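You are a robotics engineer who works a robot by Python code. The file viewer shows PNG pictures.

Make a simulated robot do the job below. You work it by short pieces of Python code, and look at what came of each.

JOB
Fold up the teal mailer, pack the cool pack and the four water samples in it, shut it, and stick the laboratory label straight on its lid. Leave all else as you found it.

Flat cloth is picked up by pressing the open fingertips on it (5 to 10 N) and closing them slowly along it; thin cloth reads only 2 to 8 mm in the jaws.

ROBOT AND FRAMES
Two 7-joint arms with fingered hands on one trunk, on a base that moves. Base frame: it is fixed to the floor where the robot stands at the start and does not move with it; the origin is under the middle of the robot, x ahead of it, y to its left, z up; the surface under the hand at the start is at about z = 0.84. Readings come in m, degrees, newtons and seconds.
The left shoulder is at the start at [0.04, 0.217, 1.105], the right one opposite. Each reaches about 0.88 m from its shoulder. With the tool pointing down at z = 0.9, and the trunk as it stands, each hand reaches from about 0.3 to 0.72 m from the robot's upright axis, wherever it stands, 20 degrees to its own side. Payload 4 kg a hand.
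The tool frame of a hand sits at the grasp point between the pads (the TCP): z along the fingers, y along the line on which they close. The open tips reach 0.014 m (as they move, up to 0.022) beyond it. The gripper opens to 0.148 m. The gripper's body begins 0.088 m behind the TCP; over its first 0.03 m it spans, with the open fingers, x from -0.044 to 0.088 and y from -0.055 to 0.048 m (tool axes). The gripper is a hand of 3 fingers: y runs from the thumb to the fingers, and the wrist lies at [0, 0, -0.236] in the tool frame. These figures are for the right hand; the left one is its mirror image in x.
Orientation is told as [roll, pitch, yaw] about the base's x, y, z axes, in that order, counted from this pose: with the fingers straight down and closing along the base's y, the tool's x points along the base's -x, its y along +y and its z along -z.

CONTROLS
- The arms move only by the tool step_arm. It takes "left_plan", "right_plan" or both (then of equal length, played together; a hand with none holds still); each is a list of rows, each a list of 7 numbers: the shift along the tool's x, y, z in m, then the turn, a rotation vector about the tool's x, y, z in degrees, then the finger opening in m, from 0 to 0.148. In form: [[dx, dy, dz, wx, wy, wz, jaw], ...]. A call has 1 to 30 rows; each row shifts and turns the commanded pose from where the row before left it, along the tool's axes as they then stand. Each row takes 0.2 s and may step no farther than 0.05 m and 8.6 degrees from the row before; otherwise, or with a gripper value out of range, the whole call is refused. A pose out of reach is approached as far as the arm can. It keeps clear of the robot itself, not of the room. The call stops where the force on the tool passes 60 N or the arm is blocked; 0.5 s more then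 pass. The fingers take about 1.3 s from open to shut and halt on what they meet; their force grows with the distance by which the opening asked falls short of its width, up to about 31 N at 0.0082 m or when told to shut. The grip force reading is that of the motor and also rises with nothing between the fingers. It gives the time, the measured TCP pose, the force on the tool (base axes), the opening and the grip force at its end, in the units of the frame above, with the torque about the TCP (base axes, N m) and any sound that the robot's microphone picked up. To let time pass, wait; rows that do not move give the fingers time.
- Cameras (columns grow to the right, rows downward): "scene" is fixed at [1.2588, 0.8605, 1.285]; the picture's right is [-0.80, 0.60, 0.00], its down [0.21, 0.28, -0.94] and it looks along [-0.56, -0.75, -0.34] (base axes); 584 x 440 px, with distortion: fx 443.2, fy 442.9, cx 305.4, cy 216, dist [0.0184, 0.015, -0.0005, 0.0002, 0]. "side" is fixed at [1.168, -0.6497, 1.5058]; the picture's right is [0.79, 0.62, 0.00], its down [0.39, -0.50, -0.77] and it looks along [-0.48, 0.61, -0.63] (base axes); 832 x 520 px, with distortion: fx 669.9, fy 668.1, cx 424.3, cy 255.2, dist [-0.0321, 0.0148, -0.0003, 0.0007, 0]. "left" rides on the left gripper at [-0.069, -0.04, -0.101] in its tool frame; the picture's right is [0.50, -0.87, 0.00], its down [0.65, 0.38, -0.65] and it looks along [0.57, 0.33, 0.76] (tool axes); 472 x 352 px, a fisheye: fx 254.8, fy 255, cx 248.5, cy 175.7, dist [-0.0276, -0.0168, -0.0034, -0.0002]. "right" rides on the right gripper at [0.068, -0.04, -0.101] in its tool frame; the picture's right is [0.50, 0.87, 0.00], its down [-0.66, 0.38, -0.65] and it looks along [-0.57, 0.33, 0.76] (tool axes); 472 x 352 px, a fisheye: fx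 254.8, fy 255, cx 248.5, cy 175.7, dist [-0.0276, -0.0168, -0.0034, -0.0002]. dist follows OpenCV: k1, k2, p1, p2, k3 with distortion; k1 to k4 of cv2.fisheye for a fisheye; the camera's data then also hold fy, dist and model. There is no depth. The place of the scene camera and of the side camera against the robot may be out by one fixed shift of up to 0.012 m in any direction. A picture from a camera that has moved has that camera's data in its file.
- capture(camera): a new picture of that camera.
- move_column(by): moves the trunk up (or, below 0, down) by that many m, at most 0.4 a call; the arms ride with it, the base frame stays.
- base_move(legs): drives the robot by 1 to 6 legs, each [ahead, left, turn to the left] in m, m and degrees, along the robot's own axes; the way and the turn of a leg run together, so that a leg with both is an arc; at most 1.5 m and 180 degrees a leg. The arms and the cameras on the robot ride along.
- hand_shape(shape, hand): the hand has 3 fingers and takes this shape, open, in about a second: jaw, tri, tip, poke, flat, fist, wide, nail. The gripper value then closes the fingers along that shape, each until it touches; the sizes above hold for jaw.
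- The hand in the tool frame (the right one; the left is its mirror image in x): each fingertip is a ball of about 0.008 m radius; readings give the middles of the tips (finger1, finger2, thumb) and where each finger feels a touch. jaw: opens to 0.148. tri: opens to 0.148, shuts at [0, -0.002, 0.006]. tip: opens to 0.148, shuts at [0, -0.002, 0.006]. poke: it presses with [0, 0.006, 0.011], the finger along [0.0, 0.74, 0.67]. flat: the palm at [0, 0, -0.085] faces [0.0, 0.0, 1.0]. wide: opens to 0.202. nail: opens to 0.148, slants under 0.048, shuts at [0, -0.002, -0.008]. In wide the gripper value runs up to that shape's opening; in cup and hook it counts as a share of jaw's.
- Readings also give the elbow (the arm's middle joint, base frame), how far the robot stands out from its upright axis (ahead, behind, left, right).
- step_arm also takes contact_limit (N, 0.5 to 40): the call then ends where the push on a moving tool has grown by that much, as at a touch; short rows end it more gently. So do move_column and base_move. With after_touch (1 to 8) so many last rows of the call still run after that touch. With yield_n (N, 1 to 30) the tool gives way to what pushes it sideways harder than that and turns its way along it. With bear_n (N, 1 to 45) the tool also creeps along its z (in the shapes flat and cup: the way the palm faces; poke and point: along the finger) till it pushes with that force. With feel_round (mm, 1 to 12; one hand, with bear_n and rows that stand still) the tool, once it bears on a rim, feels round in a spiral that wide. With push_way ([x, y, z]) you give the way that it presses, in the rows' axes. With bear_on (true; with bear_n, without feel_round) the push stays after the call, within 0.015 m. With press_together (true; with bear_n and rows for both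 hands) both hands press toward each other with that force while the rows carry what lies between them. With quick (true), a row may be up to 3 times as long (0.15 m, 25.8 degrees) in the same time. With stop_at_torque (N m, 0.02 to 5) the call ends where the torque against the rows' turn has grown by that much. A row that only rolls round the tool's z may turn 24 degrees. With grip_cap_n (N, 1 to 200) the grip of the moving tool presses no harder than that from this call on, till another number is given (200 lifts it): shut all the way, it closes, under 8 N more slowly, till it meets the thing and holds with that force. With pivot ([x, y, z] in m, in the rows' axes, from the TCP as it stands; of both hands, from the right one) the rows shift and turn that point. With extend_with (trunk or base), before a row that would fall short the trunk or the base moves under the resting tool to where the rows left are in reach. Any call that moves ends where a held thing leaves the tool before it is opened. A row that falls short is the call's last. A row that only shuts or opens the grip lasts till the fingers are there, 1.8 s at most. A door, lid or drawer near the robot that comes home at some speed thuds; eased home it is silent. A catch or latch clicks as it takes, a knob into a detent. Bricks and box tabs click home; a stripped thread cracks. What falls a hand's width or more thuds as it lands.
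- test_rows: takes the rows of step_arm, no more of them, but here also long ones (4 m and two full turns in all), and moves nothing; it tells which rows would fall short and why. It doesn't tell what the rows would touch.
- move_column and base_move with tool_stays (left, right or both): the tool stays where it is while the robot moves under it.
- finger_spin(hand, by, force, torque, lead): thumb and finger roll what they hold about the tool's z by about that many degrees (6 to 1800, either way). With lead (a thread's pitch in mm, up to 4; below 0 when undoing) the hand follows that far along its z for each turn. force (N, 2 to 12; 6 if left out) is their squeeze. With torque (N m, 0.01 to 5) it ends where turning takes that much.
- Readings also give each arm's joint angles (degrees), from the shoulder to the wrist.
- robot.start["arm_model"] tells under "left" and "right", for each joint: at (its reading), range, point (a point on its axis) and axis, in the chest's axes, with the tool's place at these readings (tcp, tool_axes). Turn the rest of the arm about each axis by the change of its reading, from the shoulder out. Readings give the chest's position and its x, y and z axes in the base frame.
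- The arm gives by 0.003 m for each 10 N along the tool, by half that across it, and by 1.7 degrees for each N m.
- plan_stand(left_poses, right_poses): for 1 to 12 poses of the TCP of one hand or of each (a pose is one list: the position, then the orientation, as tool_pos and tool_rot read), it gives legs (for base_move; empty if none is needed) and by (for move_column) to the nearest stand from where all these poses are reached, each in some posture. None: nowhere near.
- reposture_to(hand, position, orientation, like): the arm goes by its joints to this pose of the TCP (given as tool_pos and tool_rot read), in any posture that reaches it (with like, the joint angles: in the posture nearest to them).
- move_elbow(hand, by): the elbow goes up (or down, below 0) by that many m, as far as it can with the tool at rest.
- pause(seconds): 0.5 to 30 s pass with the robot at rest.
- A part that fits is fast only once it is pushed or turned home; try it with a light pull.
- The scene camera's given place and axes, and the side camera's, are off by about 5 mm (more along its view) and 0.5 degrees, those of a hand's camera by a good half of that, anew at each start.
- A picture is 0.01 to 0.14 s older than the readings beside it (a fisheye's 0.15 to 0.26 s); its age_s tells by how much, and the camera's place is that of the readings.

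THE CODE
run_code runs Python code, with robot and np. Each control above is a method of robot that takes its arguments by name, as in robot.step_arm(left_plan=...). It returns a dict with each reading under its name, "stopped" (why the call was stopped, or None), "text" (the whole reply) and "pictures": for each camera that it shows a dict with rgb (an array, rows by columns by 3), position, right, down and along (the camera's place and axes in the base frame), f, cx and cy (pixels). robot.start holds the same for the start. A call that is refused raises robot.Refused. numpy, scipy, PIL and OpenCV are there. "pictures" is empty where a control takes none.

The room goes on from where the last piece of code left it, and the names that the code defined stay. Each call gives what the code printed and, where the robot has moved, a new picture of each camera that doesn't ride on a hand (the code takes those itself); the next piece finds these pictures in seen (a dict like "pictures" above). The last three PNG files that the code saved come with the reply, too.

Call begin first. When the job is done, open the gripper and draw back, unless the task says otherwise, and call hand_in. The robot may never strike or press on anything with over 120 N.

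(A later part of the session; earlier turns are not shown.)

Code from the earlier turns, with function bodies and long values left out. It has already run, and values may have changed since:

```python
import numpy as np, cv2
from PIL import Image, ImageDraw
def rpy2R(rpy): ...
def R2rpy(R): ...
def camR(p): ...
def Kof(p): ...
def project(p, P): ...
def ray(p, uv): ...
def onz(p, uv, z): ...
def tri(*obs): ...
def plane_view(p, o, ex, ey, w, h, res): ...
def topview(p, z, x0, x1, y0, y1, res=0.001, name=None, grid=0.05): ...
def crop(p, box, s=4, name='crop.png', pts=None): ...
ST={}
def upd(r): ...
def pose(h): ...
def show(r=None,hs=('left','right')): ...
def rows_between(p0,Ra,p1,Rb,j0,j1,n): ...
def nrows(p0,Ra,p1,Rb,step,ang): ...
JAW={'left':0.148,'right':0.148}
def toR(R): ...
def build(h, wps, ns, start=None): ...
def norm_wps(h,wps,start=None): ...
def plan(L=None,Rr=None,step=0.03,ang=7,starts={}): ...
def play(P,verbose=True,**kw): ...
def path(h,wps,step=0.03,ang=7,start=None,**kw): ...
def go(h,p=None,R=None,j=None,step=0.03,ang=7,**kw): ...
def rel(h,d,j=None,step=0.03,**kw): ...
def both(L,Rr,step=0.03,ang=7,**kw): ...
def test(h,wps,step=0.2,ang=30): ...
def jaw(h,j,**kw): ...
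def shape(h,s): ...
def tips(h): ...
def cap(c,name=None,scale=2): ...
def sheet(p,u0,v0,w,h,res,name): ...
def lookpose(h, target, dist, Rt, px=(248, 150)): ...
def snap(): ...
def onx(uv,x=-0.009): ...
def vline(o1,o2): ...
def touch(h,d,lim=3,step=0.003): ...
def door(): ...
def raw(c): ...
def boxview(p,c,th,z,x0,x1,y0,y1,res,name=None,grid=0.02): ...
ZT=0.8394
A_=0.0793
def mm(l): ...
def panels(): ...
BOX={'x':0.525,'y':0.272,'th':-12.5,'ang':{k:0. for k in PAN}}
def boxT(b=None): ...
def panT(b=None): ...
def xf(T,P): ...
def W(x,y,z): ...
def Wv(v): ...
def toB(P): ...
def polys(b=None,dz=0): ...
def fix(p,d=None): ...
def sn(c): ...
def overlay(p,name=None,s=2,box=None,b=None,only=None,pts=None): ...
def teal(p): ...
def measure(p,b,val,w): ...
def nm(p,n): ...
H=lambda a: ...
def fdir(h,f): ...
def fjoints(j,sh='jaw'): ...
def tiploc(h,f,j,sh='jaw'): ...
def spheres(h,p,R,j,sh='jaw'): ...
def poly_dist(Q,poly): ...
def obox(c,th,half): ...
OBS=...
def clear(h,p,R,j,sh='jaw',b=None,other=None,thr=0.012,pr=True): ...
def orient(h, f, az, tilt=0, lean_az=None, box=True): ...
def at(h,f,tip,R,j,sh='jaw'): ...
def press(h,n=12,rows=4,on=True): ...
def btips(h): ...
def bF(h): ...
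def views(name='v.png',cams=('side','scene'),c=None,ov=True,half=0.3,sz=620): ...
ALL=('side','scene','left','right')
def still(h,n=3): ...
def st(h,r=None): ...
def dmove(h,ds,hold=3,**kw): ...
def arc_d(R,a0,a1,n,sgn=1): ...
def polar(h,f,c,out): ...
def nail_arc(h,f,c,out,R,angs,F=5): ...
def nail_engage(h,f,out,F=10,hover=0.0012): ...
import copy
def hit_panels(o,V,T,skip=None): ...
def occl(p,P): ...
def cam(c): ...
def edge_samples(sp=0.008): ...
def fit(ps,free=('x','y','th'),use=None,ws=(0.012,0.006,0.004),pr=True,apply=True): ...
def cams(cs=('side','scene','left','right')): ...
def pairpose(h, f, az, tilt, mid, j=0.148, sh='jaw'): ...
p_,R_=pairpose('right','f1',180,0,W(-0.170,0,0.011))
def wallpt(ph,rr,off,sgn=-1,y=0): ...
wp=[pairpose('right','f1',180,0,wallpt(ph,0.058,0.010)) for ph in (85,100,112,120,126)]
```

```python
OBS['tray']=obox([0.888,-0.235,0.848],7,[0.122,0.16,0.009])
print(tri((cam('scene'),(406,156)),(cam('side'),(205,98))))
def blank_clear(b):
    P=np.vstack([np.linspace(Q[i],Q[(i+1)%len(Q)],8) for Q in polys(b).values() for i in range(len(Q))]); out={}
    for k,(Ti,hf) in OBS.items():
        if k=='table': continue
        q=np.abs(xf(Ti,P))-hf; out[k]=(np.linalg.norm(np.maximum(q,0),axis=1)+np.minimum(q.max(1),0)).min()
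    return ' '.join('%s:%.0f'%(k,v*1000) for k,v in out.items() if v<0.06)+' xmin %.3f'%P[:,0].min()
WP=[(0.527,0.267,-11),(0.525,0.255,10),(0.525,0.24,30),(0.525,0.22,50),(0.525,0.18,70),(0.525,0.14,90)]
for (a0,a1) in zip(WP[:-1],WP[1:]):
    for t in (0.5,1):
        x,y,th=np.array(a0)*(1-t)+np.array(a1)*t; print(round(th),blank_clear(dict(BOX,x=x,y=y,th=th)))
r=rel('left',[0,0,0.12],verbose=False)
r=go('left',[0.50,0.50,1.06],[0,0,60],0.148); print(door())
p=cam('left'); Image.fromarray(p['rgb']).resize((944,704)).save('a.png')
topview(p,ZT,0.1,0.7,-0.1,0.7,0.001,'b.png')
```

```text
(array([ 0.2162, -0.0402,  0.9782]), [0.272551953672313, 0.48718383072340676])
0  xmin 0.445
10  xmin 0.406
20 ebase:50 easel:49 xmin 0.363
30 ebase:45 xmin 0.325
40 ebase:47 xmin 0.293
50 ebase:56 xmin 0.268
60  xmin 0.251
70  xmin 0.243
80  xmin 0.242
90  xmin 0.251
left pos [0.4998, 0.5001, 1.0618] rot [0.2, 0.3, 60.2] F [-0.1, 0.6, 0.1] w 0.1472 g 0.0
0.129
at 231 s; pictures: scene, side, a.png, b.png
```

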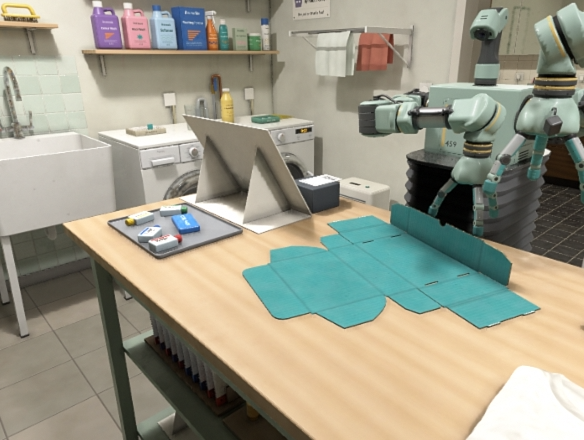

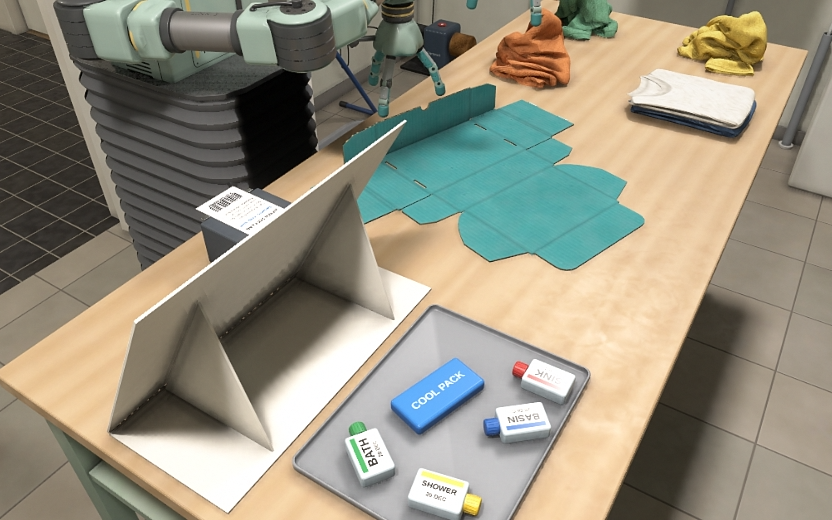

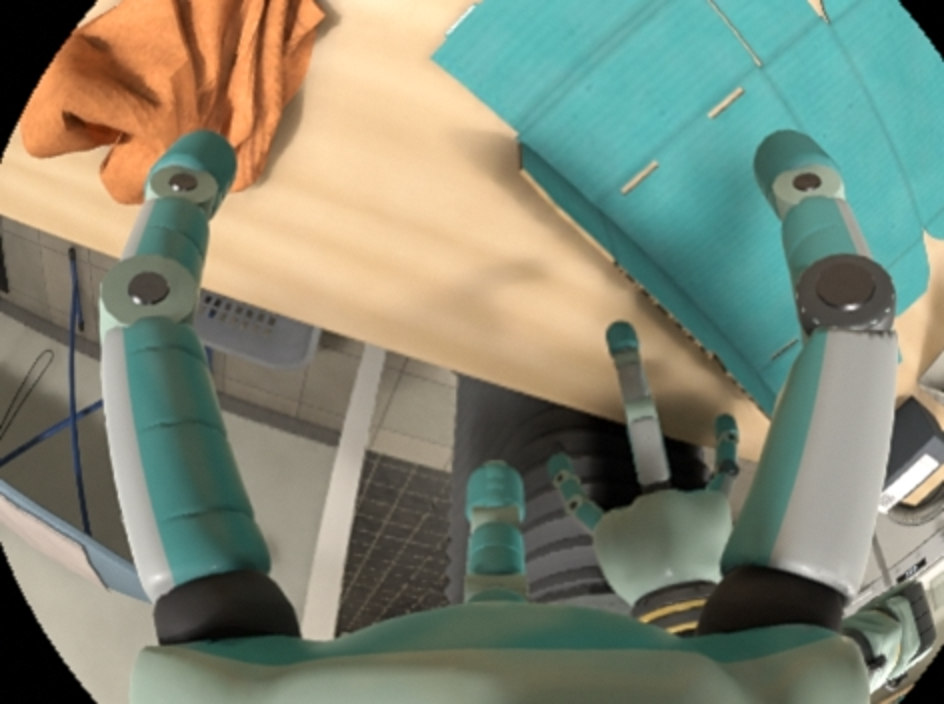

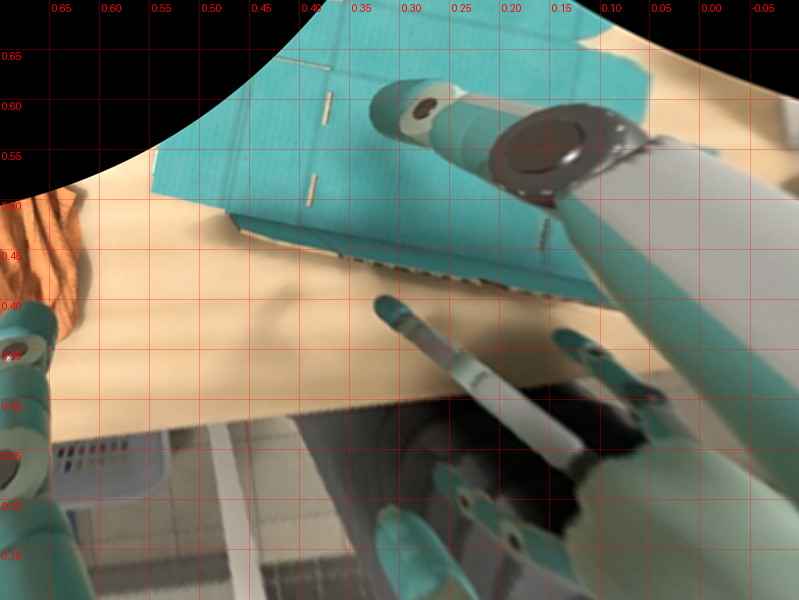

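```python
RH=orient('right','th',-90+0); print(R2rpy(RH))
RH=orient('right','f1',180)
r=path('right',[(pose('right')[0]+[0,0,0.06],None,0.08),(W(0.0,0,0.12),RH,0.08)]); clear('right',W(0,0,0.018),RH,0.08,thr=0.03)
r=path('right',[(W(0.0,0,0.05),),(W(0,0,0.02),)],step=0.015)
press('right',10,6,on=False)
def slide(h,wps,F=10,step=0.008,ang=4):
    # carry the box under the pressing hand through box poses (x,y,th)
    p,R=pose(h); T0=boxT(); pb=toB(p)[0]; Rb=T0[:3,:3].T@R; out=[]; cur=np.array([BOX['x'],BOX['y'],BOX['th']])
    for w in wps:
        n=max(1,int(abs(w[2]-cur[2])/10+.99))
        for t in np.linspace(0,1,n+1)[1:]:
            x,y,th=cur*(1-t)+np.array(w)*t; T=boxT(dict(BOX,x=x,y=y,th=th)); out.append((xf(T,pb)[0],T[:3,:3]@Rb))
        cur=np.array(w)
    r=path(h,out,step=step,ang=ang,bear_n=F); BOX.update(x=cur[0],y=cur[1],th=cur[2]); return r
slide('right',[(0.53,0.255,10),(0.533,0.24,30)])
fit(cams(('side','scene','right')),ws=(0.02,0.01,0.005)); print(blank_clear(BOX))
views(half=0.4)
```

```text
[  0.       0.     -10.9082]
right pos [0.527, 0.2674, 0.9585] rot [0.2, -0.1, 19.0] F [0.3, 0.9, -0.4] w 0.0797 g 0.1
  clear base:0(f1d) front:-1(f1p) table:3(f1d)
right pos [0.5257, 0.2668, 0.8601] rot [0.1, -0.2, 19.0] F [0.2, 0.0, -0.4] w 0.0798 g 0.1
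   right_touch [[0.043, 0.0213, 0.0138], [-0.0425, 0.0221, 0.0151], [0.0013, -0.0524, 0.0142]]
right pos [0.5261, 0.2668, 0.8575] rot [0.5, -0.1, 19.2] F [-1.2, -0.2, 9.4] w 0.0798 g 0.1
   right_touch [[0.0429, 0.0217, 0.0149], [-0.0439, 0.0201, 0.0148], [-0.0004, -0.0516, 0.0141]]
right pos [0.5316, 0.2399, 0.8581] rot [0.9, 0.0, 59.4] F [-0.4, 3.2, 8.0] w 0.0792 g 0.0
fit {'x': (0.5151, 0.0009), 'y': (0.2571, 0.0012), 'th': (28.4, 0.1)} n [11, 5] med 0.57
 xmin 0.321
at 240 s; pictures: scene, side, v.png
```

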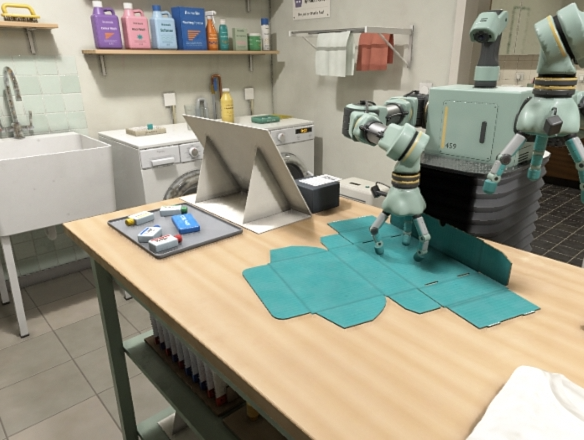

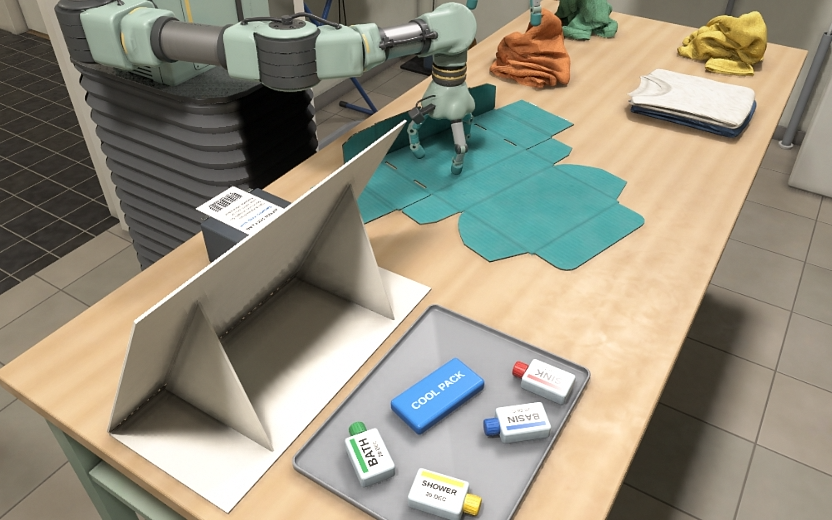

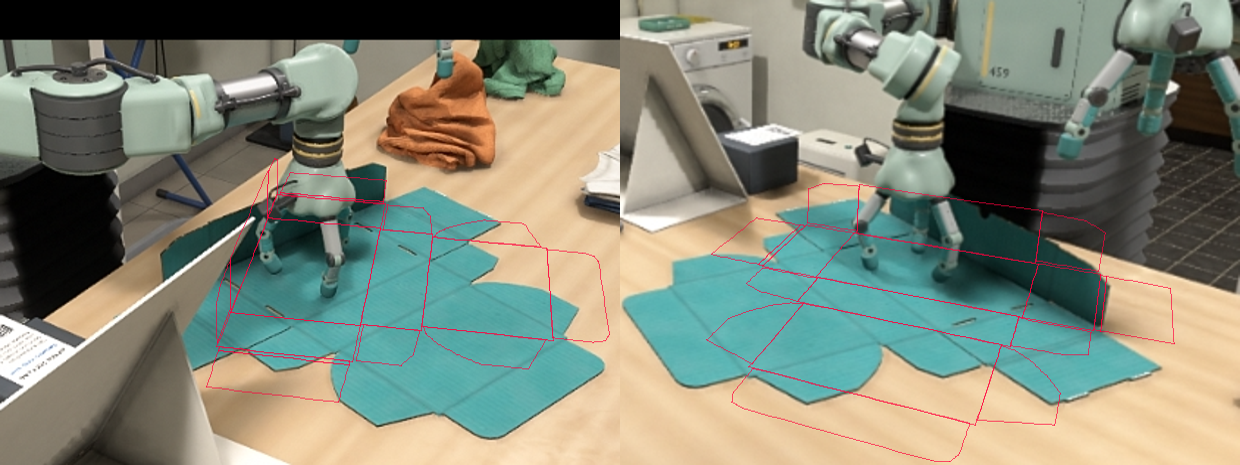

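```python
BOX.update(x=0.5271,y=0.2672,th=-10.9)
fit(cams(('side','scene','right')))
r=rel('right',[0,0,0.09],verbose=False)
RH=orient('right','f2',0); pH=W(-0.008,0,0.02); clear('right',pH,RH,0.135,thr=0.03)
test('right',[(pH+[0,0,0.09],RH)])
r=path('right',[(pH+[0,0,0.09],RH,0.135),(pH+[0,0,0.02],),(pH,)],step=0.02,ang=8)
press('right',10,6,on=False); print(ST['right_fingertips'])
slide('right',[(0.53,0.255,10)])
fit(cams(('side','scene','right')),ws=(0.02,0.01,0.005)); print(blank_clear(BOX))
views(half=0.4)
```

```text
fit {'x': (0.527, 0.0001), 'y': (0.2672, 0.0002), 'th': (-10.9, 0.0)} n [156, 181, 4] med 0.47
  clear base:2(f1d) front:21(thm) back:7(f2d) table:5(f1d)
right test: every row is in reach
right fingertips at the last pose, as now bent (base frame): [[0.504, 0.314, 0.943], [0.567, 0.259, 0.943], [0.489, 0.232, 0.943]]
right pos [0.5207, 0.2685, 0.8581] rot [0.2, 0.1, -41.1] F [-0.2, -0.1, 0.0] w 0.1336 g 0.1
   right_touch [[0.0703, 0.0403, 0.0134], [-0.0694, 0.0384, 0.0131], [-0.0004, -0.0814, 0.0128]]
right pos [0.5199, 0.2684, 0.8563] rot [0.2, 0.2, -41.1] F [0.5, 0.3, 9.0] w 0.1345 g 0.1
[[0.0658, 0.0381, 0.0063], [-0.065, 0.0381, 0.005], [0.0002, -0.0764, 0.0064]]
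   right_touch [[0.0722, 0.0384, 0.0128], [-0.0702, 0.0418, 0.0129], [0.0013, -0.0803, 0.0132]]
right pos [0.5231, 0.254, 0.856] rot [-0.1, -0.1, -20.6] F [0.1, 0.0, 10.4] w 0.1354 g 0.0
fit {'x': (0.5353, 0.0005), 'y': (0.2638, 0.0005), 'th': (3.1, 0.2)} n [25, 39, 5] med 1.5
 xmin 0.445
at 249 s; pictures: scene, side, v.png
```

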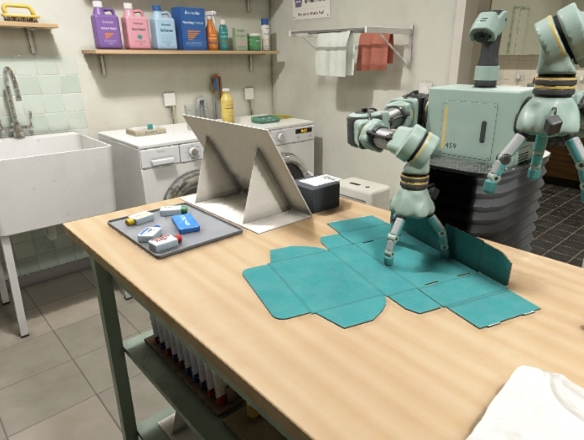

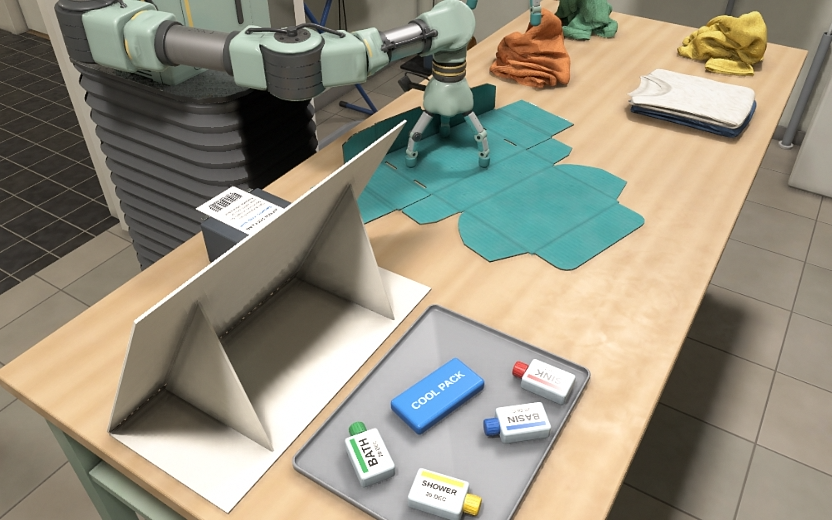

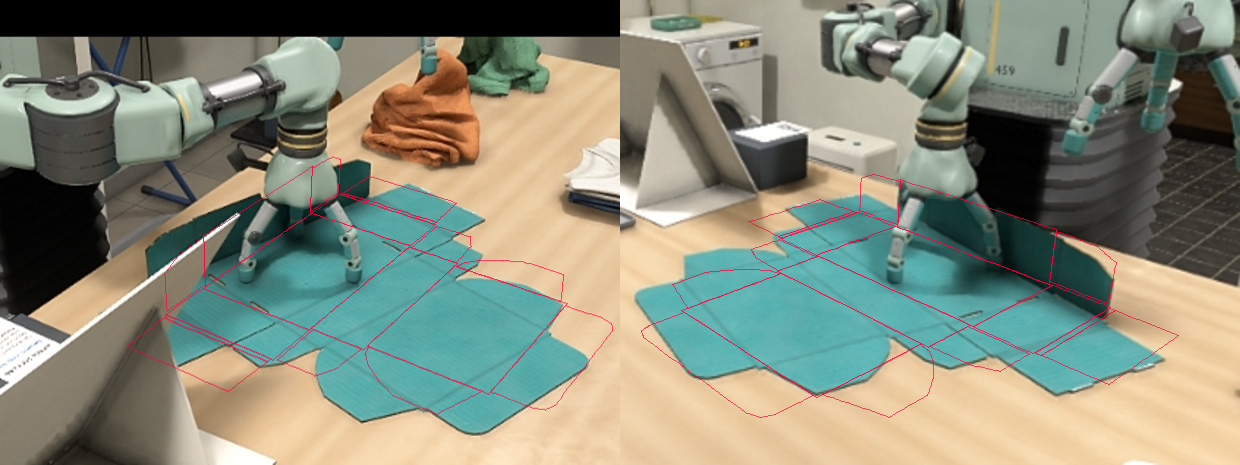

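```python
BOX.update(x=0.5271,y=0.2672,th=-10.9)
r=rel('right',[0,0,0.10],verbose=False)
fit(cams(('side','scene','right')),('x','y','th','front'))
RH=orient('right','th',0); pH=W(-A_,-0.03,0.052); clear('right',pH,RH,0.05,thr=0.03)
r=path('right',[(pH+[0,0,0.06],RH,0.05)],ang=8); r=go('right',pH,step=0.015)
jaw('right',0.0,grip_cap_n=15); st('right',still('right'))
def carry(h,wps,step=0.01,ang=4,**kw):
    p,R=pose(h); T0=boxT(); pb=toB(p)[0]; Rb=T0[:3,:3].T@R; out=[]; cur=np.array([BOX['x'],BOX['y'],BOX['th']])
    for w in wps:
        n=max(1,int(abs(w[2]-cur[2])/10+.99))
        for t in np.linspace(0,1,n+1)[1:]:
            x,y,th=cur*(1-t)+np.array(w)*t; T=boxT(dict(BOX,x=x,y=y,th=th)); out.append((xf(T,pb)[0],T[:3,:3]@Rb))
        cur=np.array(w)
    r=path(h,out,step=step,ang=ang,**kw); BOX.update(x=cur[0],y=cur[1],th=cur[2]); return r
carry('right',[(0.53,0.255,10)])
fit(cams(('side','scene','right')),ws=(0.02,0.01,0.005)); print(blank_clear(BOX))
views(half=0.4,cams=ALL)
```

```text
fit {'x': (0.5272, 0.0001), 'y': (0.2671, 0.0002), 'th': (-10.8, 0.0), 'front': (89.9, 0.2)} n [165, 195, 103] med 0.51
  clear front:6(f1d)
right pos [0.4425, 0.2515, 0.9523] rot [0.1, 0.1, 79.3] F [-0.4, 0.7, -0.1] w 0.0489 g 0.1
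right pos [0.4436, 0.2527, 0.8903] rot [0.2, 0.1, 79.3] F [0.2, -0.8, -0.3] w 0.0499 g 0.0
   right_touch [[0.0063, -0.0016, 0.0055], [-0.0088, -0.0011, 0.0068], [-0.0008, -0.0038, 0.0066]]
right pos [0.444, 0.253, 0.89] rot [0.2, 0.0, 79.3] F [-0.8, -0.3, 0.3] w 0.0023 g 15.0
right tips [[-84.3, -33.2, 45.4], [-84.2, -22.6, 45.1], [-71.2, -29.3, 44.3]] F [0.2, 0.2, 0.3] touch [[-80.9, -31.3, 45.5], [-81.1, -24.2, 45.4], [-75.8, -29.7, 44.6]]
   right_touch [[0.0033, 0.0017, 0.0054], None, [-0.0005, -0.0039, 0.0055]]
right pos [0.4584, 0.2107, 0.8903] rot [0.1, -0.2, 100.1] F [0.2, 0.2, 0.4] w 0.0023 g 14.8
fit {'x': (0.5476, 0.0004), 'y': (0.2448, 0.0004), 'th': (8.4, 0.2)} n [38, 53, 12] med 1.55
ebase:53 easel:52 xmin 0.435
at 260 s; pictures: scene, side, v.png
```

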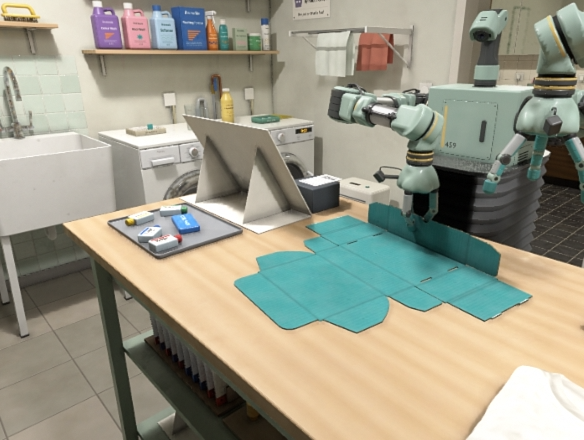

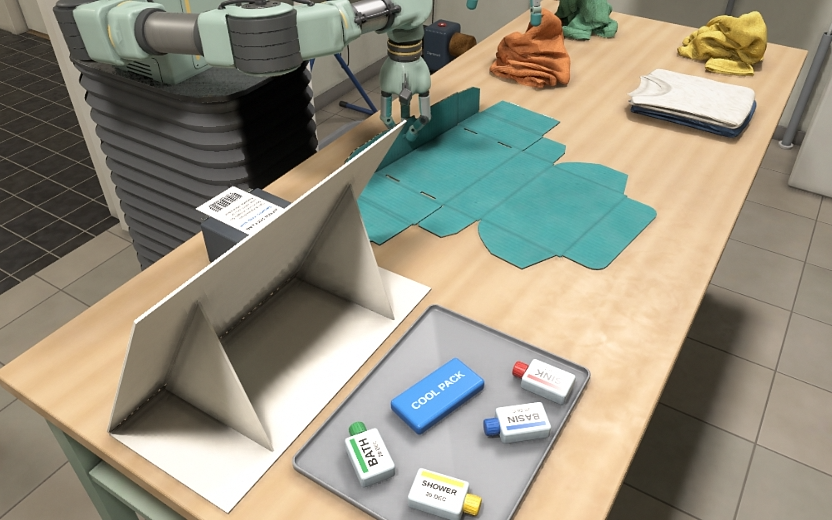

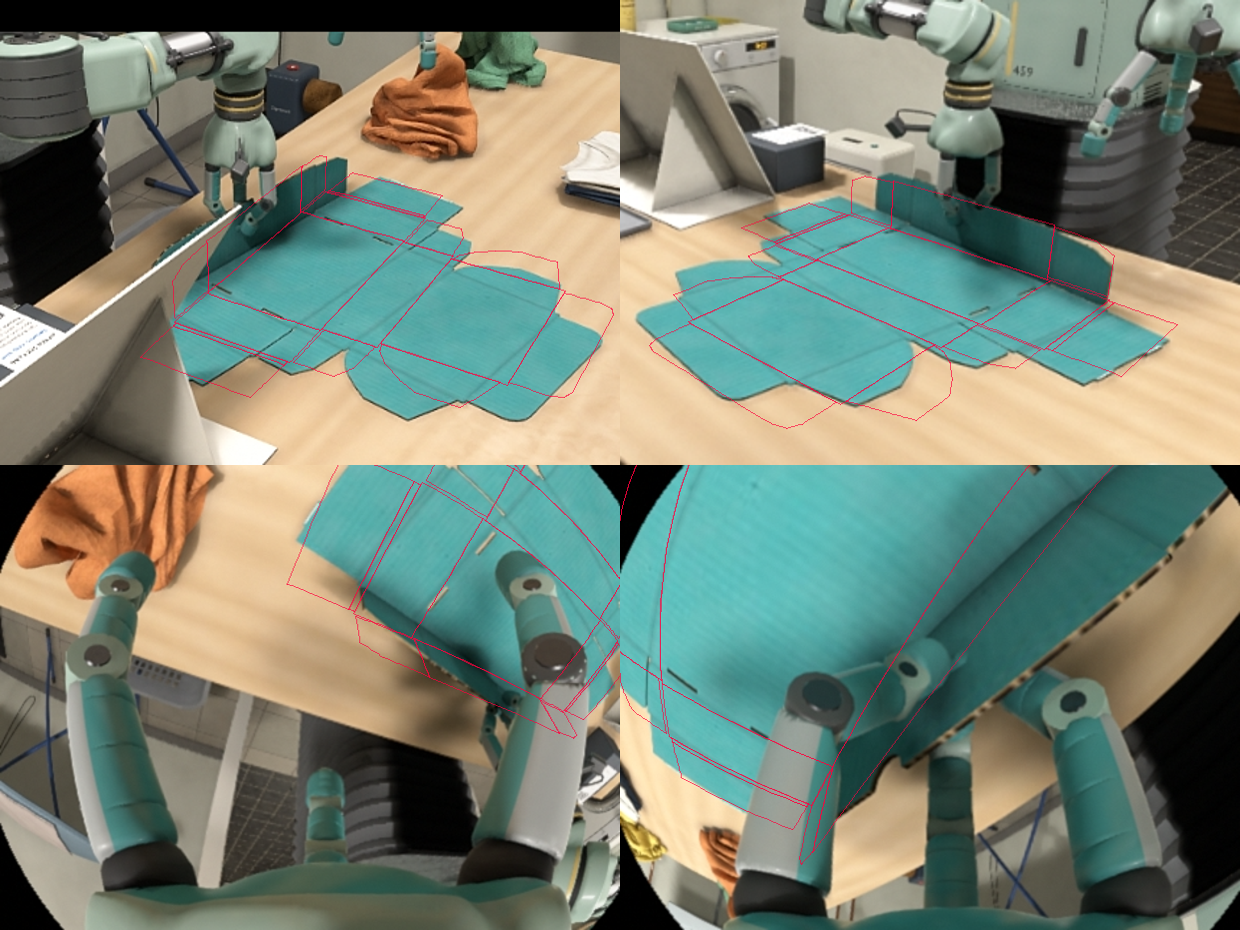

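```python
def coarse(ps,ranges,apply=True,n=1500):
    # random search on the match of the teal mask
    import scipy.optimize as so
    M=[]
    for p in ps:
        m=(teal(p)>25); v=np.ones(m.shape,np.uint8)
        for h,(S,r) in p['hands'].items():
            d=np.linalg.norm(S-p['position'],axis=1)
            for (u,w),rr,dd in zip(project(p,S),r,d):
                if abs(u)<2000 and abs(w)<2000 and dd>rr+.012: cv2.circle(v,(int(u),int(w)),int((rr+.003)/dd*p['f']),0,-1)
        M.append((m,v>0))
    ks=list(ranges)
    def mk(x):
        b=copy.deepcopy(BOX)
        for k,d in zip(ks,x):
            if k in b: b[k]+=d
            else: b['ang'][k]+=d
        return b
    def cost(x):
        Q=polys(mk(x)); c=0
        for p,(m,v) in zip(ps,M):
            im=np.zeros(m.shape,np.uint8)
            for q in Q.values(): cv2.fillConvexPoly(im,np.round(project(p,q)*4).astype(np.int32),1,shift=2)
            c+=np.count_nonzero(((im>0)^m)&v)
        return c
    s=so.differential_evolution(cost,[(-ranges[k],ranges[k]) for k in ks],maxiter=18,popsize=8,tol=1e-4,polish=False,seed=1)
    b=mk(s.x); print('coarse',{k:round(float(b[k] if k in b else b['ang'][k]),3) for k in ks})
    if apply: BOX.update(b)
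ps=cams(('side','scene')); coarse(ps,{'x':.04,'y':.04,'th':15}); fit(ps)
jaw('right',0.05); r=rel('right',[0,0,0.05],verbose=False)
RH=orient('right','th',0); RL=orient('left','th',0); print(R2rpy(RH),R2rpy(RL))
pH=W(-A_,-0.10,0.052); pL=W(-A_,0.10,0.052)
clear('right',pH,RH,0.05,other=(pL,RL,0.05,'jaw'))
r=both([(pL+[0,0,0.07],RL,0.05)],[(pH+[0,0,0.05],RH,0.05)]); r=both([(pL,)],[(pH,)],step=0.015)
r=upd(robot.step_arm(left_plan=[[0,0,0,0,0,0,0]],right_plan=[[0,0,0,0,0,0,0]],grip_cap_n=12)); JAW.update(left=0,right=0); st('left',r); st('right',r)
def boxway(h,wps):
    p,R=pose(h); T0=boxT(); pb=toB(p)[0]; Rb=T0[:3,:3].T@R; out=[]; cur=np.array([BOX['x'],BOX['y'],BOX['th']])
    for w in wps:
        n=max(1,int(abs(w[2]-cur[2])/8+.99))
        for t in np.linspace(0,1,n+1)[1:]:
            x,y,th=cur*(1-t)+np.array(w)*t; T=boxT(dict(BOX,x=x,y=y,th=th)); out.append((xf(T,pb)[0],T[:3,:3]@Rb))
        cur=np.array(w)
    return out
def carry2(wps,**kw):
    r=both(boxway('left',wps),boxway('right',wps),step=0.012,ang=4,**kw); BOX.update(x=wps[-1][0],y=wps[-1][1],th=wps[-1][2]); return r
WP=[(0.533,0.25,15),(0.533,0.24,30),(0.533,0.22,50),(0.533,0.18,70),(0.533,0.14,90)]
P=plan(boxway('left',WP),boxway('right',WP),0.1,30); print(robot.test_rows(left_plan=P['left'],right_plan=P['right'])['text'])
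carry2(WP[:2]); fit(cams(('side','scene')),ws=(0.02,0.01,0.005)); print(blank_clear(BOX))
views(half=0.4)
```

```text
coarse {'x': 0.541, 'y': 0.242, 'th': -1.6}
fit {'x': (0.5418, 0.0001), 'y': (0.2429, 0.0002), 'th': (-1.7, 0.0)} n [159, 196] med 0.5
right pos [0.4583, 0.2111, 0.8902] rot [0.2, -0.2, 100.2] F [0.7, -0.2, 0.3] w 0.0508 g 0.0
[ 0.      0.     88.2657] [ 0.      0.     88.2657]
  clear front:6(f2d) feR:6(f1d)
left pos [0.4644, 0.3473, 0.961] rot [-0.1, -0.5, 88.0] F [0.2, -0.1, 0.0] w 0.0503 g 15.7
right pos [0.4599, 0.1463, 0.9415] rot [-0.2, 0.3, 88.3] F [-0.3, 0.0, 0.4] w 0.0508 g 0.1
left pos [0.4661, 0.3447, 0.8904] rot [0.0, -0.5, 87.9] F [0.6, -0.5, -0.1] w 0.0494 g 0.0
right pos [0.4603, 0.1458, 0.8909] rot [-0.2, 0.4, 88.3] F [1.1, 0.2, 0.2] w 0.0508 g 0.1
left tips [[-85.3, 105.3, 46.1], [-85.0, 93.4, 47.3], [-71.1, 99.7, 45.1]] F [-0.8, 1.1, 0.8] touch [[-81.5, 103.4, 46.7], [-80.7, 96.7, 46.5], [-75.9, 99.7, 45.2]]
right tips [[-82.7, -104.4, 46.3], [-84.0, -92.0, 47.5], [-69.1, -99.4, 45.9]] F [0.2, -0.6, -0.5] touch [[-79.9, -101.6, 46.3], None, [-74.2, -99.8, 45.6]]
every row is in reach
left fingertips at the last pose, as now bent (base frame): [[0.429, 0.054, 0.888], [0.441, 0.054, 0.888], [0.435, 0.068, 0.887]]
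right fingertips at the last pose, as now bent (base frame): [[0.636, 0.056, 0.886], [0.624, 0.056, 0.886], [0.631, 0.07, 0.885]]
   left_touch [[-0.0036, 0.0026, 0.0057], None, [0.0001, -0.003, 0.0057]]
   right_touch [[0.0022, 0.002, 0.0044], None, [0.0002, -0.0039, 0.0059]]
left pos [0.4139, 0.2859, 0.8925] rot [0.0, -0.4, 119.7] F [-1.3, 2.5, -0.4] w 0.0009 g 12.1
right pos [0.5134, 0.1123, 0.8928] rot [-0.4, -0.2, 119.8] F [0.2, -2.3, 1.0] w 0.0027 g 12.0
fit {'x': (0.5342, 0.0001), 'y': (0.2408, 0.0001), 'th': (30.1, 0.0)} n [158, 186] med 0.59
ebase:45 xmin 0.334
at 271 s; pictures: scene, side, v.png
```

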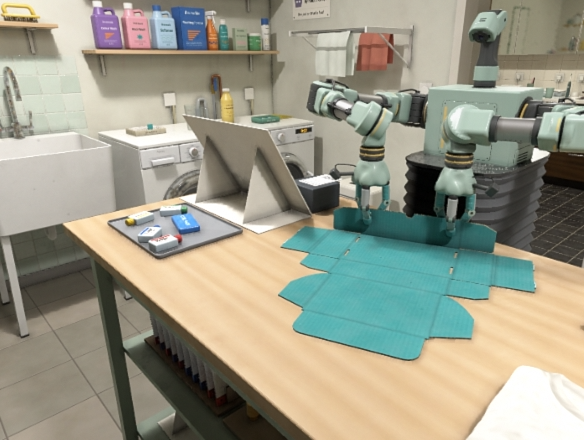

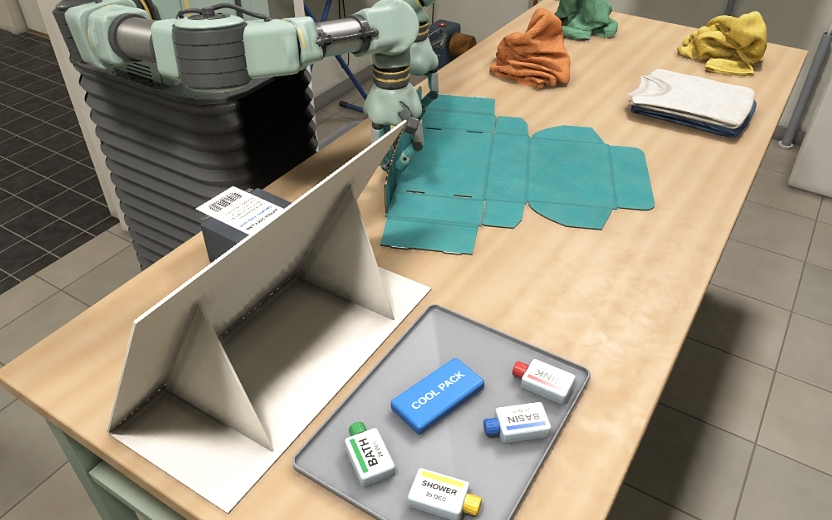

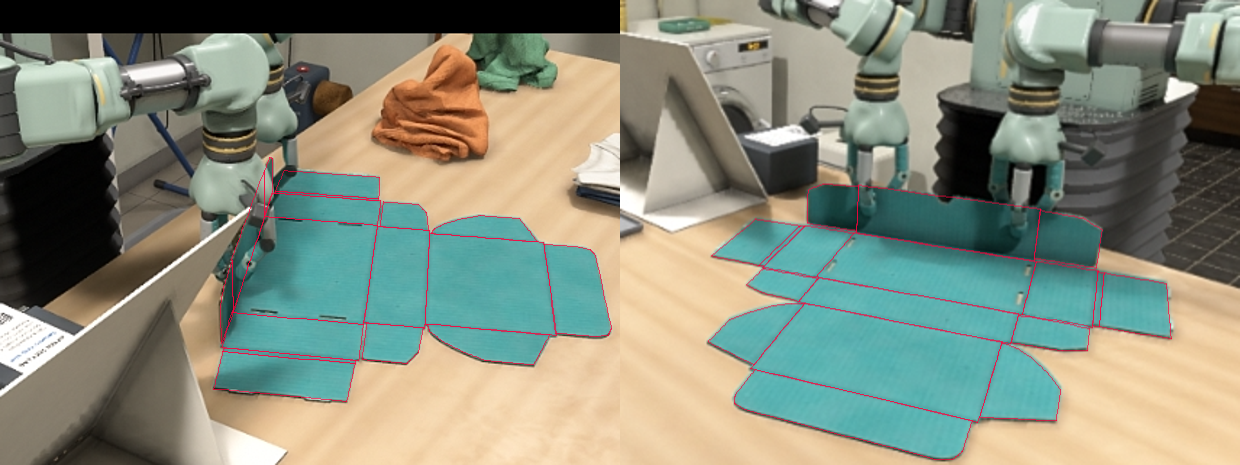

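```python
carry2(WP[2:]); print(ST['left_elbow'],ST['right_elbow'],door())
r=upd(robot.step_arm(left_plan=[[0,0,0,0,0,0,0.04]],right_plan=[[0,0,0,0,0,0,0.04]])); JAW.update(left=0.04,right=0.04)
r=both([(pose('left')[0]+[0,0,0.07],)],[(pose('right')[0]+[0,0,0.07],)])
fit(cams(('side','scene')),('x','y','th','front'),ws=(0.02,0.01,0.005)); print(blank_clear(BOX))
views(half=0.4)
```

```text
left_touch [None, None, [0.0003, -0.0029, 0.0059]]
   right_touch [None, None, [0.0, -0.0032, 0.0065]]
left pos [0.4359, 0.0582, 0.892] rot [-0.2, -0.4, 179.6] F [-0.8, -0.2, 0.6] w 0.0009 g 12.5
right pos [0.636, 0.0589, 0.8917] rot [0.0, -0.4, 179.9] F [0.7, -0.4, 1.0] w 0.0027 g 12.6
[0.3817, 0.3327, 1.0986] [0.4369, -0.1415, 1.1625] 0.145
left pos [0.4356, 0.0593, 0.9615] rot [-0.2, -0.4, 179.6] F [0.4, -0.2, -0.4] w 0.0393 g 0.0
right pos [0.6331, 0.0599, 0.9615] rot [0.0, -0.4, 179.9] F [-0.1, 0.4, -0.1] w 0.0396 g 0.0
fit {'x': (0.5343, 0.0002), 'y': (0.1404, 0.0001), 'th': (90.5, 0.1), 'front': (90.7, 0.4)} n [150, 190] med 0.46
 xmin 0.260
at 280 s; pictures: scene, side, v.png
```

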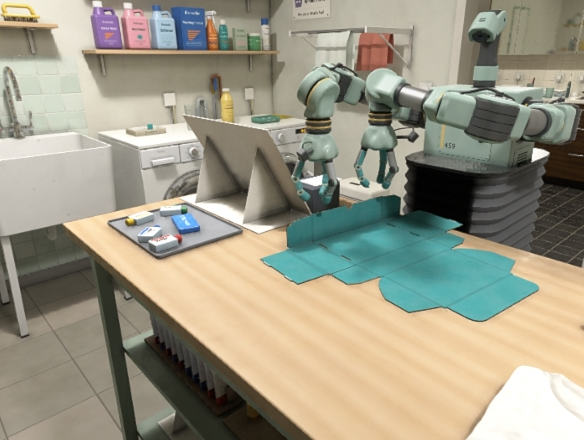

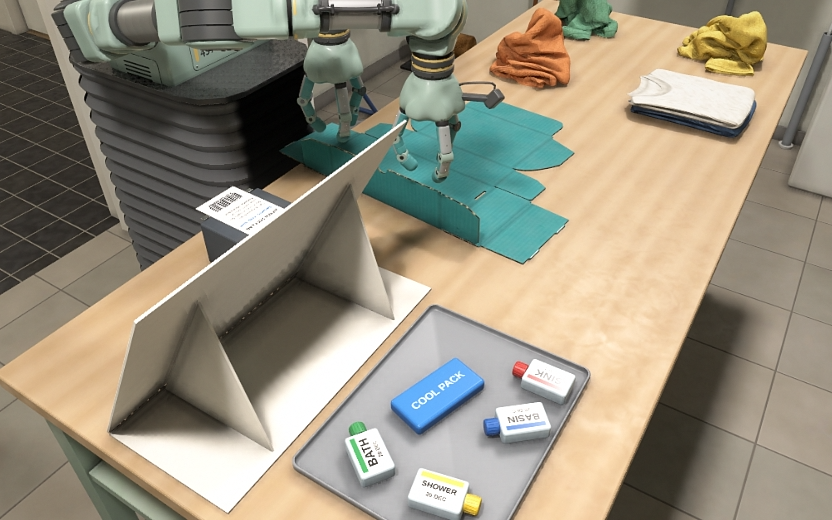

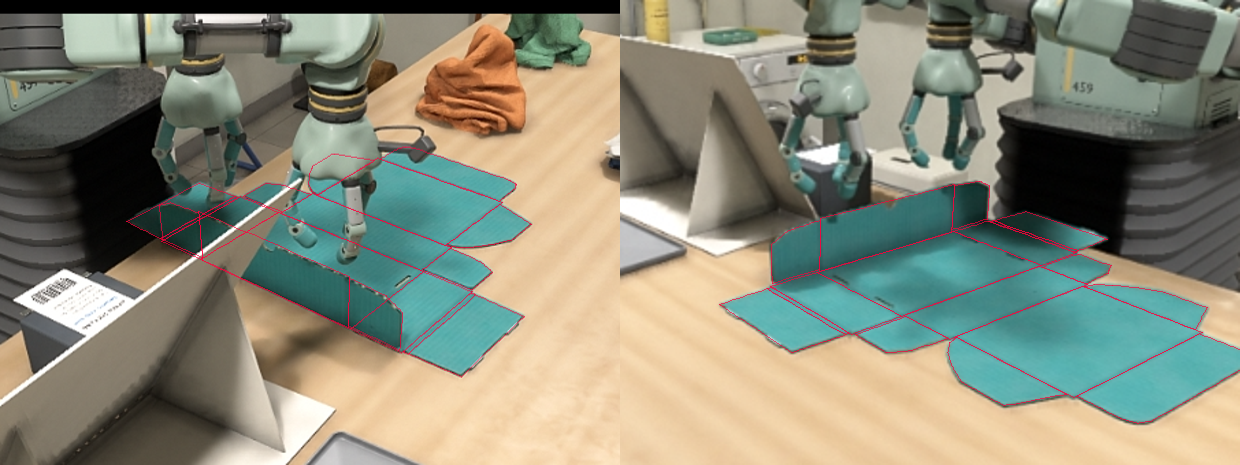

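```python
RH=orient('right','th',0,2.5,0); pH=at('right','th',W(0.03,0,0.016),RH,0.148)
clear('right',pH,RH,0.148,other=False)
jL=0.125
pL,RL=pairpose('left','th',0,-2,W(0.392,-0.018,0.011),jL); print(R2rpy(RL)); clear('left',pL,RL,jL,other=False,thr=0.04)
r=path('left',[([0.45,0.3,0.99],None,0.1),(pL+[0,0,0.13],RL,jL)]); print(door())
r=path('right',[(pH+[0,0,0.095],RH,0.148)]); still('right'); r=go('right',pH,step=0.015)
press('right',20,8); st('right',still('right',1)); press('right',20,3)
r=go('left',pL,step=0.02); st('left',still('left'))
views(half=0.4,cams=ALL)
```

```text
clear base:4(thd) front:-7(f2p) table:7(thd)
[  -2.        0.     -179.5435]
  clear tuck:11(f1d) table:2(f1d) orange:7(thp)
left pos [0.5457, 0.5688, 0.9845] rot [-1.5, 0.2, -179.5] F [-1.0, -0.4, 0.0] w 0.1235 g 0.1
0.134
right pos [0.5346, 0.0892, 0.9607] rot [2.2, 0.5, -179.5] F [0.7, 0.0, -0.4] w 0.1305 g 0.0
   right_touch [None, [-0.054, 0.0219, -0.0505], None]
right pos [0.5338, 0.0873, 0.863] rot [2.3, 0.1, -179.5] F [0.4, -0.7, 1.0] w 0.1477 g 0.2
   right_touch [[0.0489, 0.0183, -0.0613], [-0.0719, 0.0404, 0.0128], [-0.0013, -0.0877, 0.0112]]
right pos [0.5355, 0.0869, 0.8541] rot [-0.7, 0.3, -179.3] F [-0.9, -6.7, 19.7] w 0.1477 g 0.1
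right tips [[-93.6, -72.1, 8.6], [-95.3, 69.4, 8.4], [29.5, -0.2, 8.8]] F [-5.0, 2.1, 19.6] touch [[-72.5, -49.0, 75.5], [-94.4, 69.7, 1.0], [33.9, 0.4, 3.5]]
   right_touch [None, [-0.0712, 0.0411, 0.012], [-0.0005, -0.0879, 0.0116]]
right pos [0.5356, 0.0871, 0.8541] rot [-0.8, 0.4, -179.3] F [-2.2, -5.0, 22.4] w 0.1476 g 0.0
   right_touch [[0.0486, 0.0199, -0.061], [-0.0715, 0.041, 0.012], [-0.0019, -0.0868, 0.012]]
left pos [0.5512, 0.5674, 0.8563] rot [-1.6, 0.4, -179.5] F [-0.8, -0.1, -0.4] w 0.1235 g 0.0
left tips [[392.2, 40.2, 9.2], [392.0, -81.6, 10.4], [496.9, -20.2, 12.4]] F [-0.5, -0.7, -0.8] touch None
at 295 s; pictures: scene, side, v.png
```

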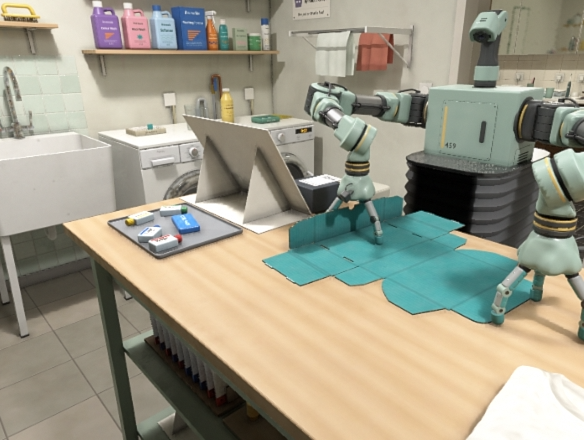

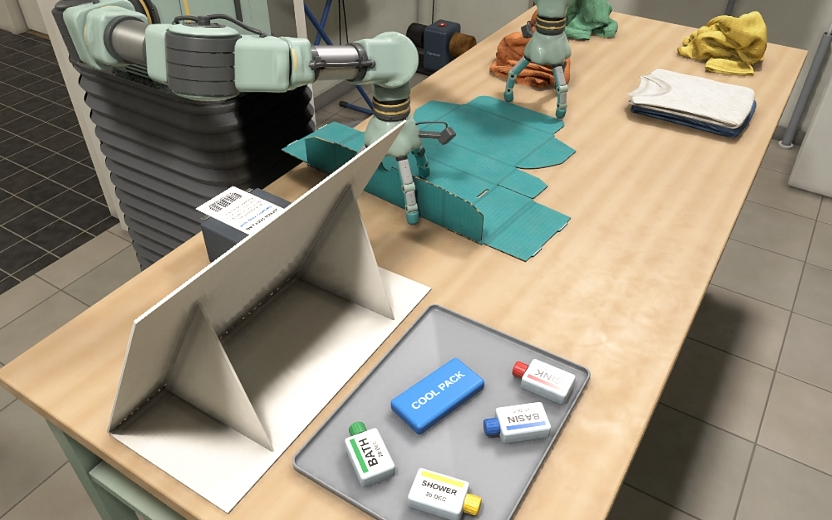

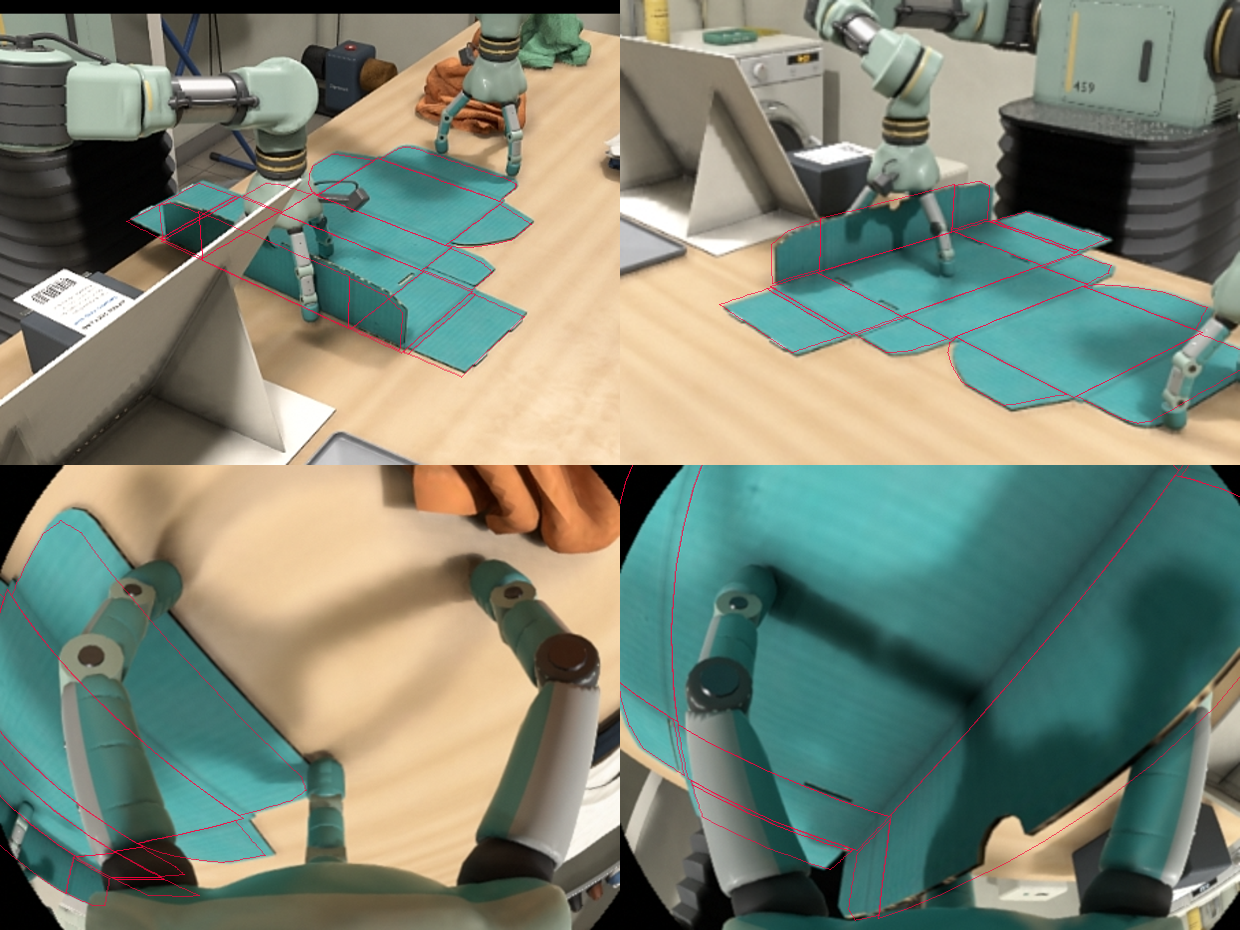

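```python
r=rel('right',[0,-0.012,0.012],verbose=False)
fit(cams(),('x','y','th','front'))
RH=orient('right','th',0,6,0); pH=at('right','th',W(0.010,0,0.014),RH,0.148)
clear('right',pH,RH,0.148,other=False)
r=go('right',pH,RH,step=0.01); press('right',20,8); st('right',still('right',1)); press('right',20,3)
fit(cams())
pL,RL=pairpose('left','th',0,-2,W(0.390,-0.015,0.012),jL); r=go('left',pL,RL); 
r=rel('left',[0,0,-0.01],step=0.002,contact_limit=2,verbose=False); st('left',still('left'))
for i in range(12):
    r=dmove('left',[[-0.0015,0,0]],hold=2)
    if bF('left')[0]>4: break
```

```text
fit {'x': (0.5342, 0.0002), 'y': (0.1482, 0.0002), 'th': (90.6, 0.1), 'front': (89.8, 0.6)} n [182, 161, 27, 7] med 0.61
  clear base:2(thd) front:8(f2p) table:5(thd)
   right_touch [None, None, [0.0007, -0.0839, 0.0138]]
right pos [0.5347, 0.0758, 0.8668] rot [6.8, 0.0, -179.5] F [-0.3, 1.6, 2.0] w 0.147 g 0.1
   right_touch [None, None, [-0.0003, -0.0875, 0.0123]]
right pos [0.534, 0.0752, 0.8615] rot [4.4, 0.2, -179.3] F [-1.8, -6.5, 19.6] w 0.1474 g 0.1
right tips [[-113.8, -70.2, 19.4], [-115.0, 71.7, 19.3], [7.5, 0.9, 9.7]] F [-6.5, 1.4, 20.2] touch [None, None, [12.4, 0.6, 4.0]]
   right_touch [None, None, [-0.0003, -0.0886, 0.0118]]
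right pos [0.5341, 0.0748, 0.8613] rot [4.3, 0.2, -179.3] F [-2.3, -7.8, 20.8] w 0.1478 g 0.0
fit {'x': (0.5343, 0.0002), 'y': (0.1482, 0.0002), 'th': (90.6, 0.1)} n [180, 161, 27, 13] med 0.6
   right_touch [None, None, [0.0005, -0.0875, 0.0117]]
left pos [0.5449, 0.5715, 0.8591] rot [-2.0, -0.3, -179.2] F [1.0, 0.7, 0.7] w 0.1237 g 0.0
left tips [[389.1, 48.0, 8.5], [389.2, -75.2, 7.7], [493.8, -13.6, 11.5]] F [0.1, 0.7, 0.2] touch [None, [382.4, -75.7, -0.3], None]
left tips [[387.6, 47.6, 9.1], [387.6, -75.6, 8.3], [492.3, -13.9, 12.1]] F [-0.2, -0.5, -0.6] touch None
left tips [[386.9, 47.8, 10.7], [387.0, -75.4, 9.9], [491.6, -13.7, 13.7]] F [0.7, -0.5, 0.0] touch None
left tips [[384.8, 48.0, 10.5], [384.9, -75.2, 9.7], [489.5, -13.5, 13.5]] F [0.4, 0.9, -0.2] touch None
left tips [[383.7, 46.8, 10.5], [383.7, -76.4, 9.7], [489.5, -15.1, 14.0]] F [-0.4, 0.9, 0.0] touch None
left tips [[381.9, 48.6, 11.0], [382.0, -74.6, 10.2], [487.7, -13.4, 14.5]] F [-0.0, -0.1, 0.0] touch None
left tips [[380.3, 47.9, 9.7], [380.1, -75.3, 8.9], [486.0, -14.2, 13.2]] F [0.3, -0.3, 0.3] touch [[372.0, 48.9, 3.4], None, None]
left tips [[379.7, 45.5, 11.4], [379.3, -76.2, 11.0], [484.0, -14.2, 15.4]] F [2.7, -0.2, 1.4] touch [[373.0, 47.4, 5.7], [372.6, -78.9, 5.3], None]
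left tips [[379.7, 46.1, 11.4], [379.0, -76.4, 11.4], [483.8, -14.6, 16.0]] F [4.7, -0.4, 2.6] touch [[372.9, 47.8, 3.9], [372.4, -78.4, 4.6], None]
at 311 s; pictures: scene, side
```

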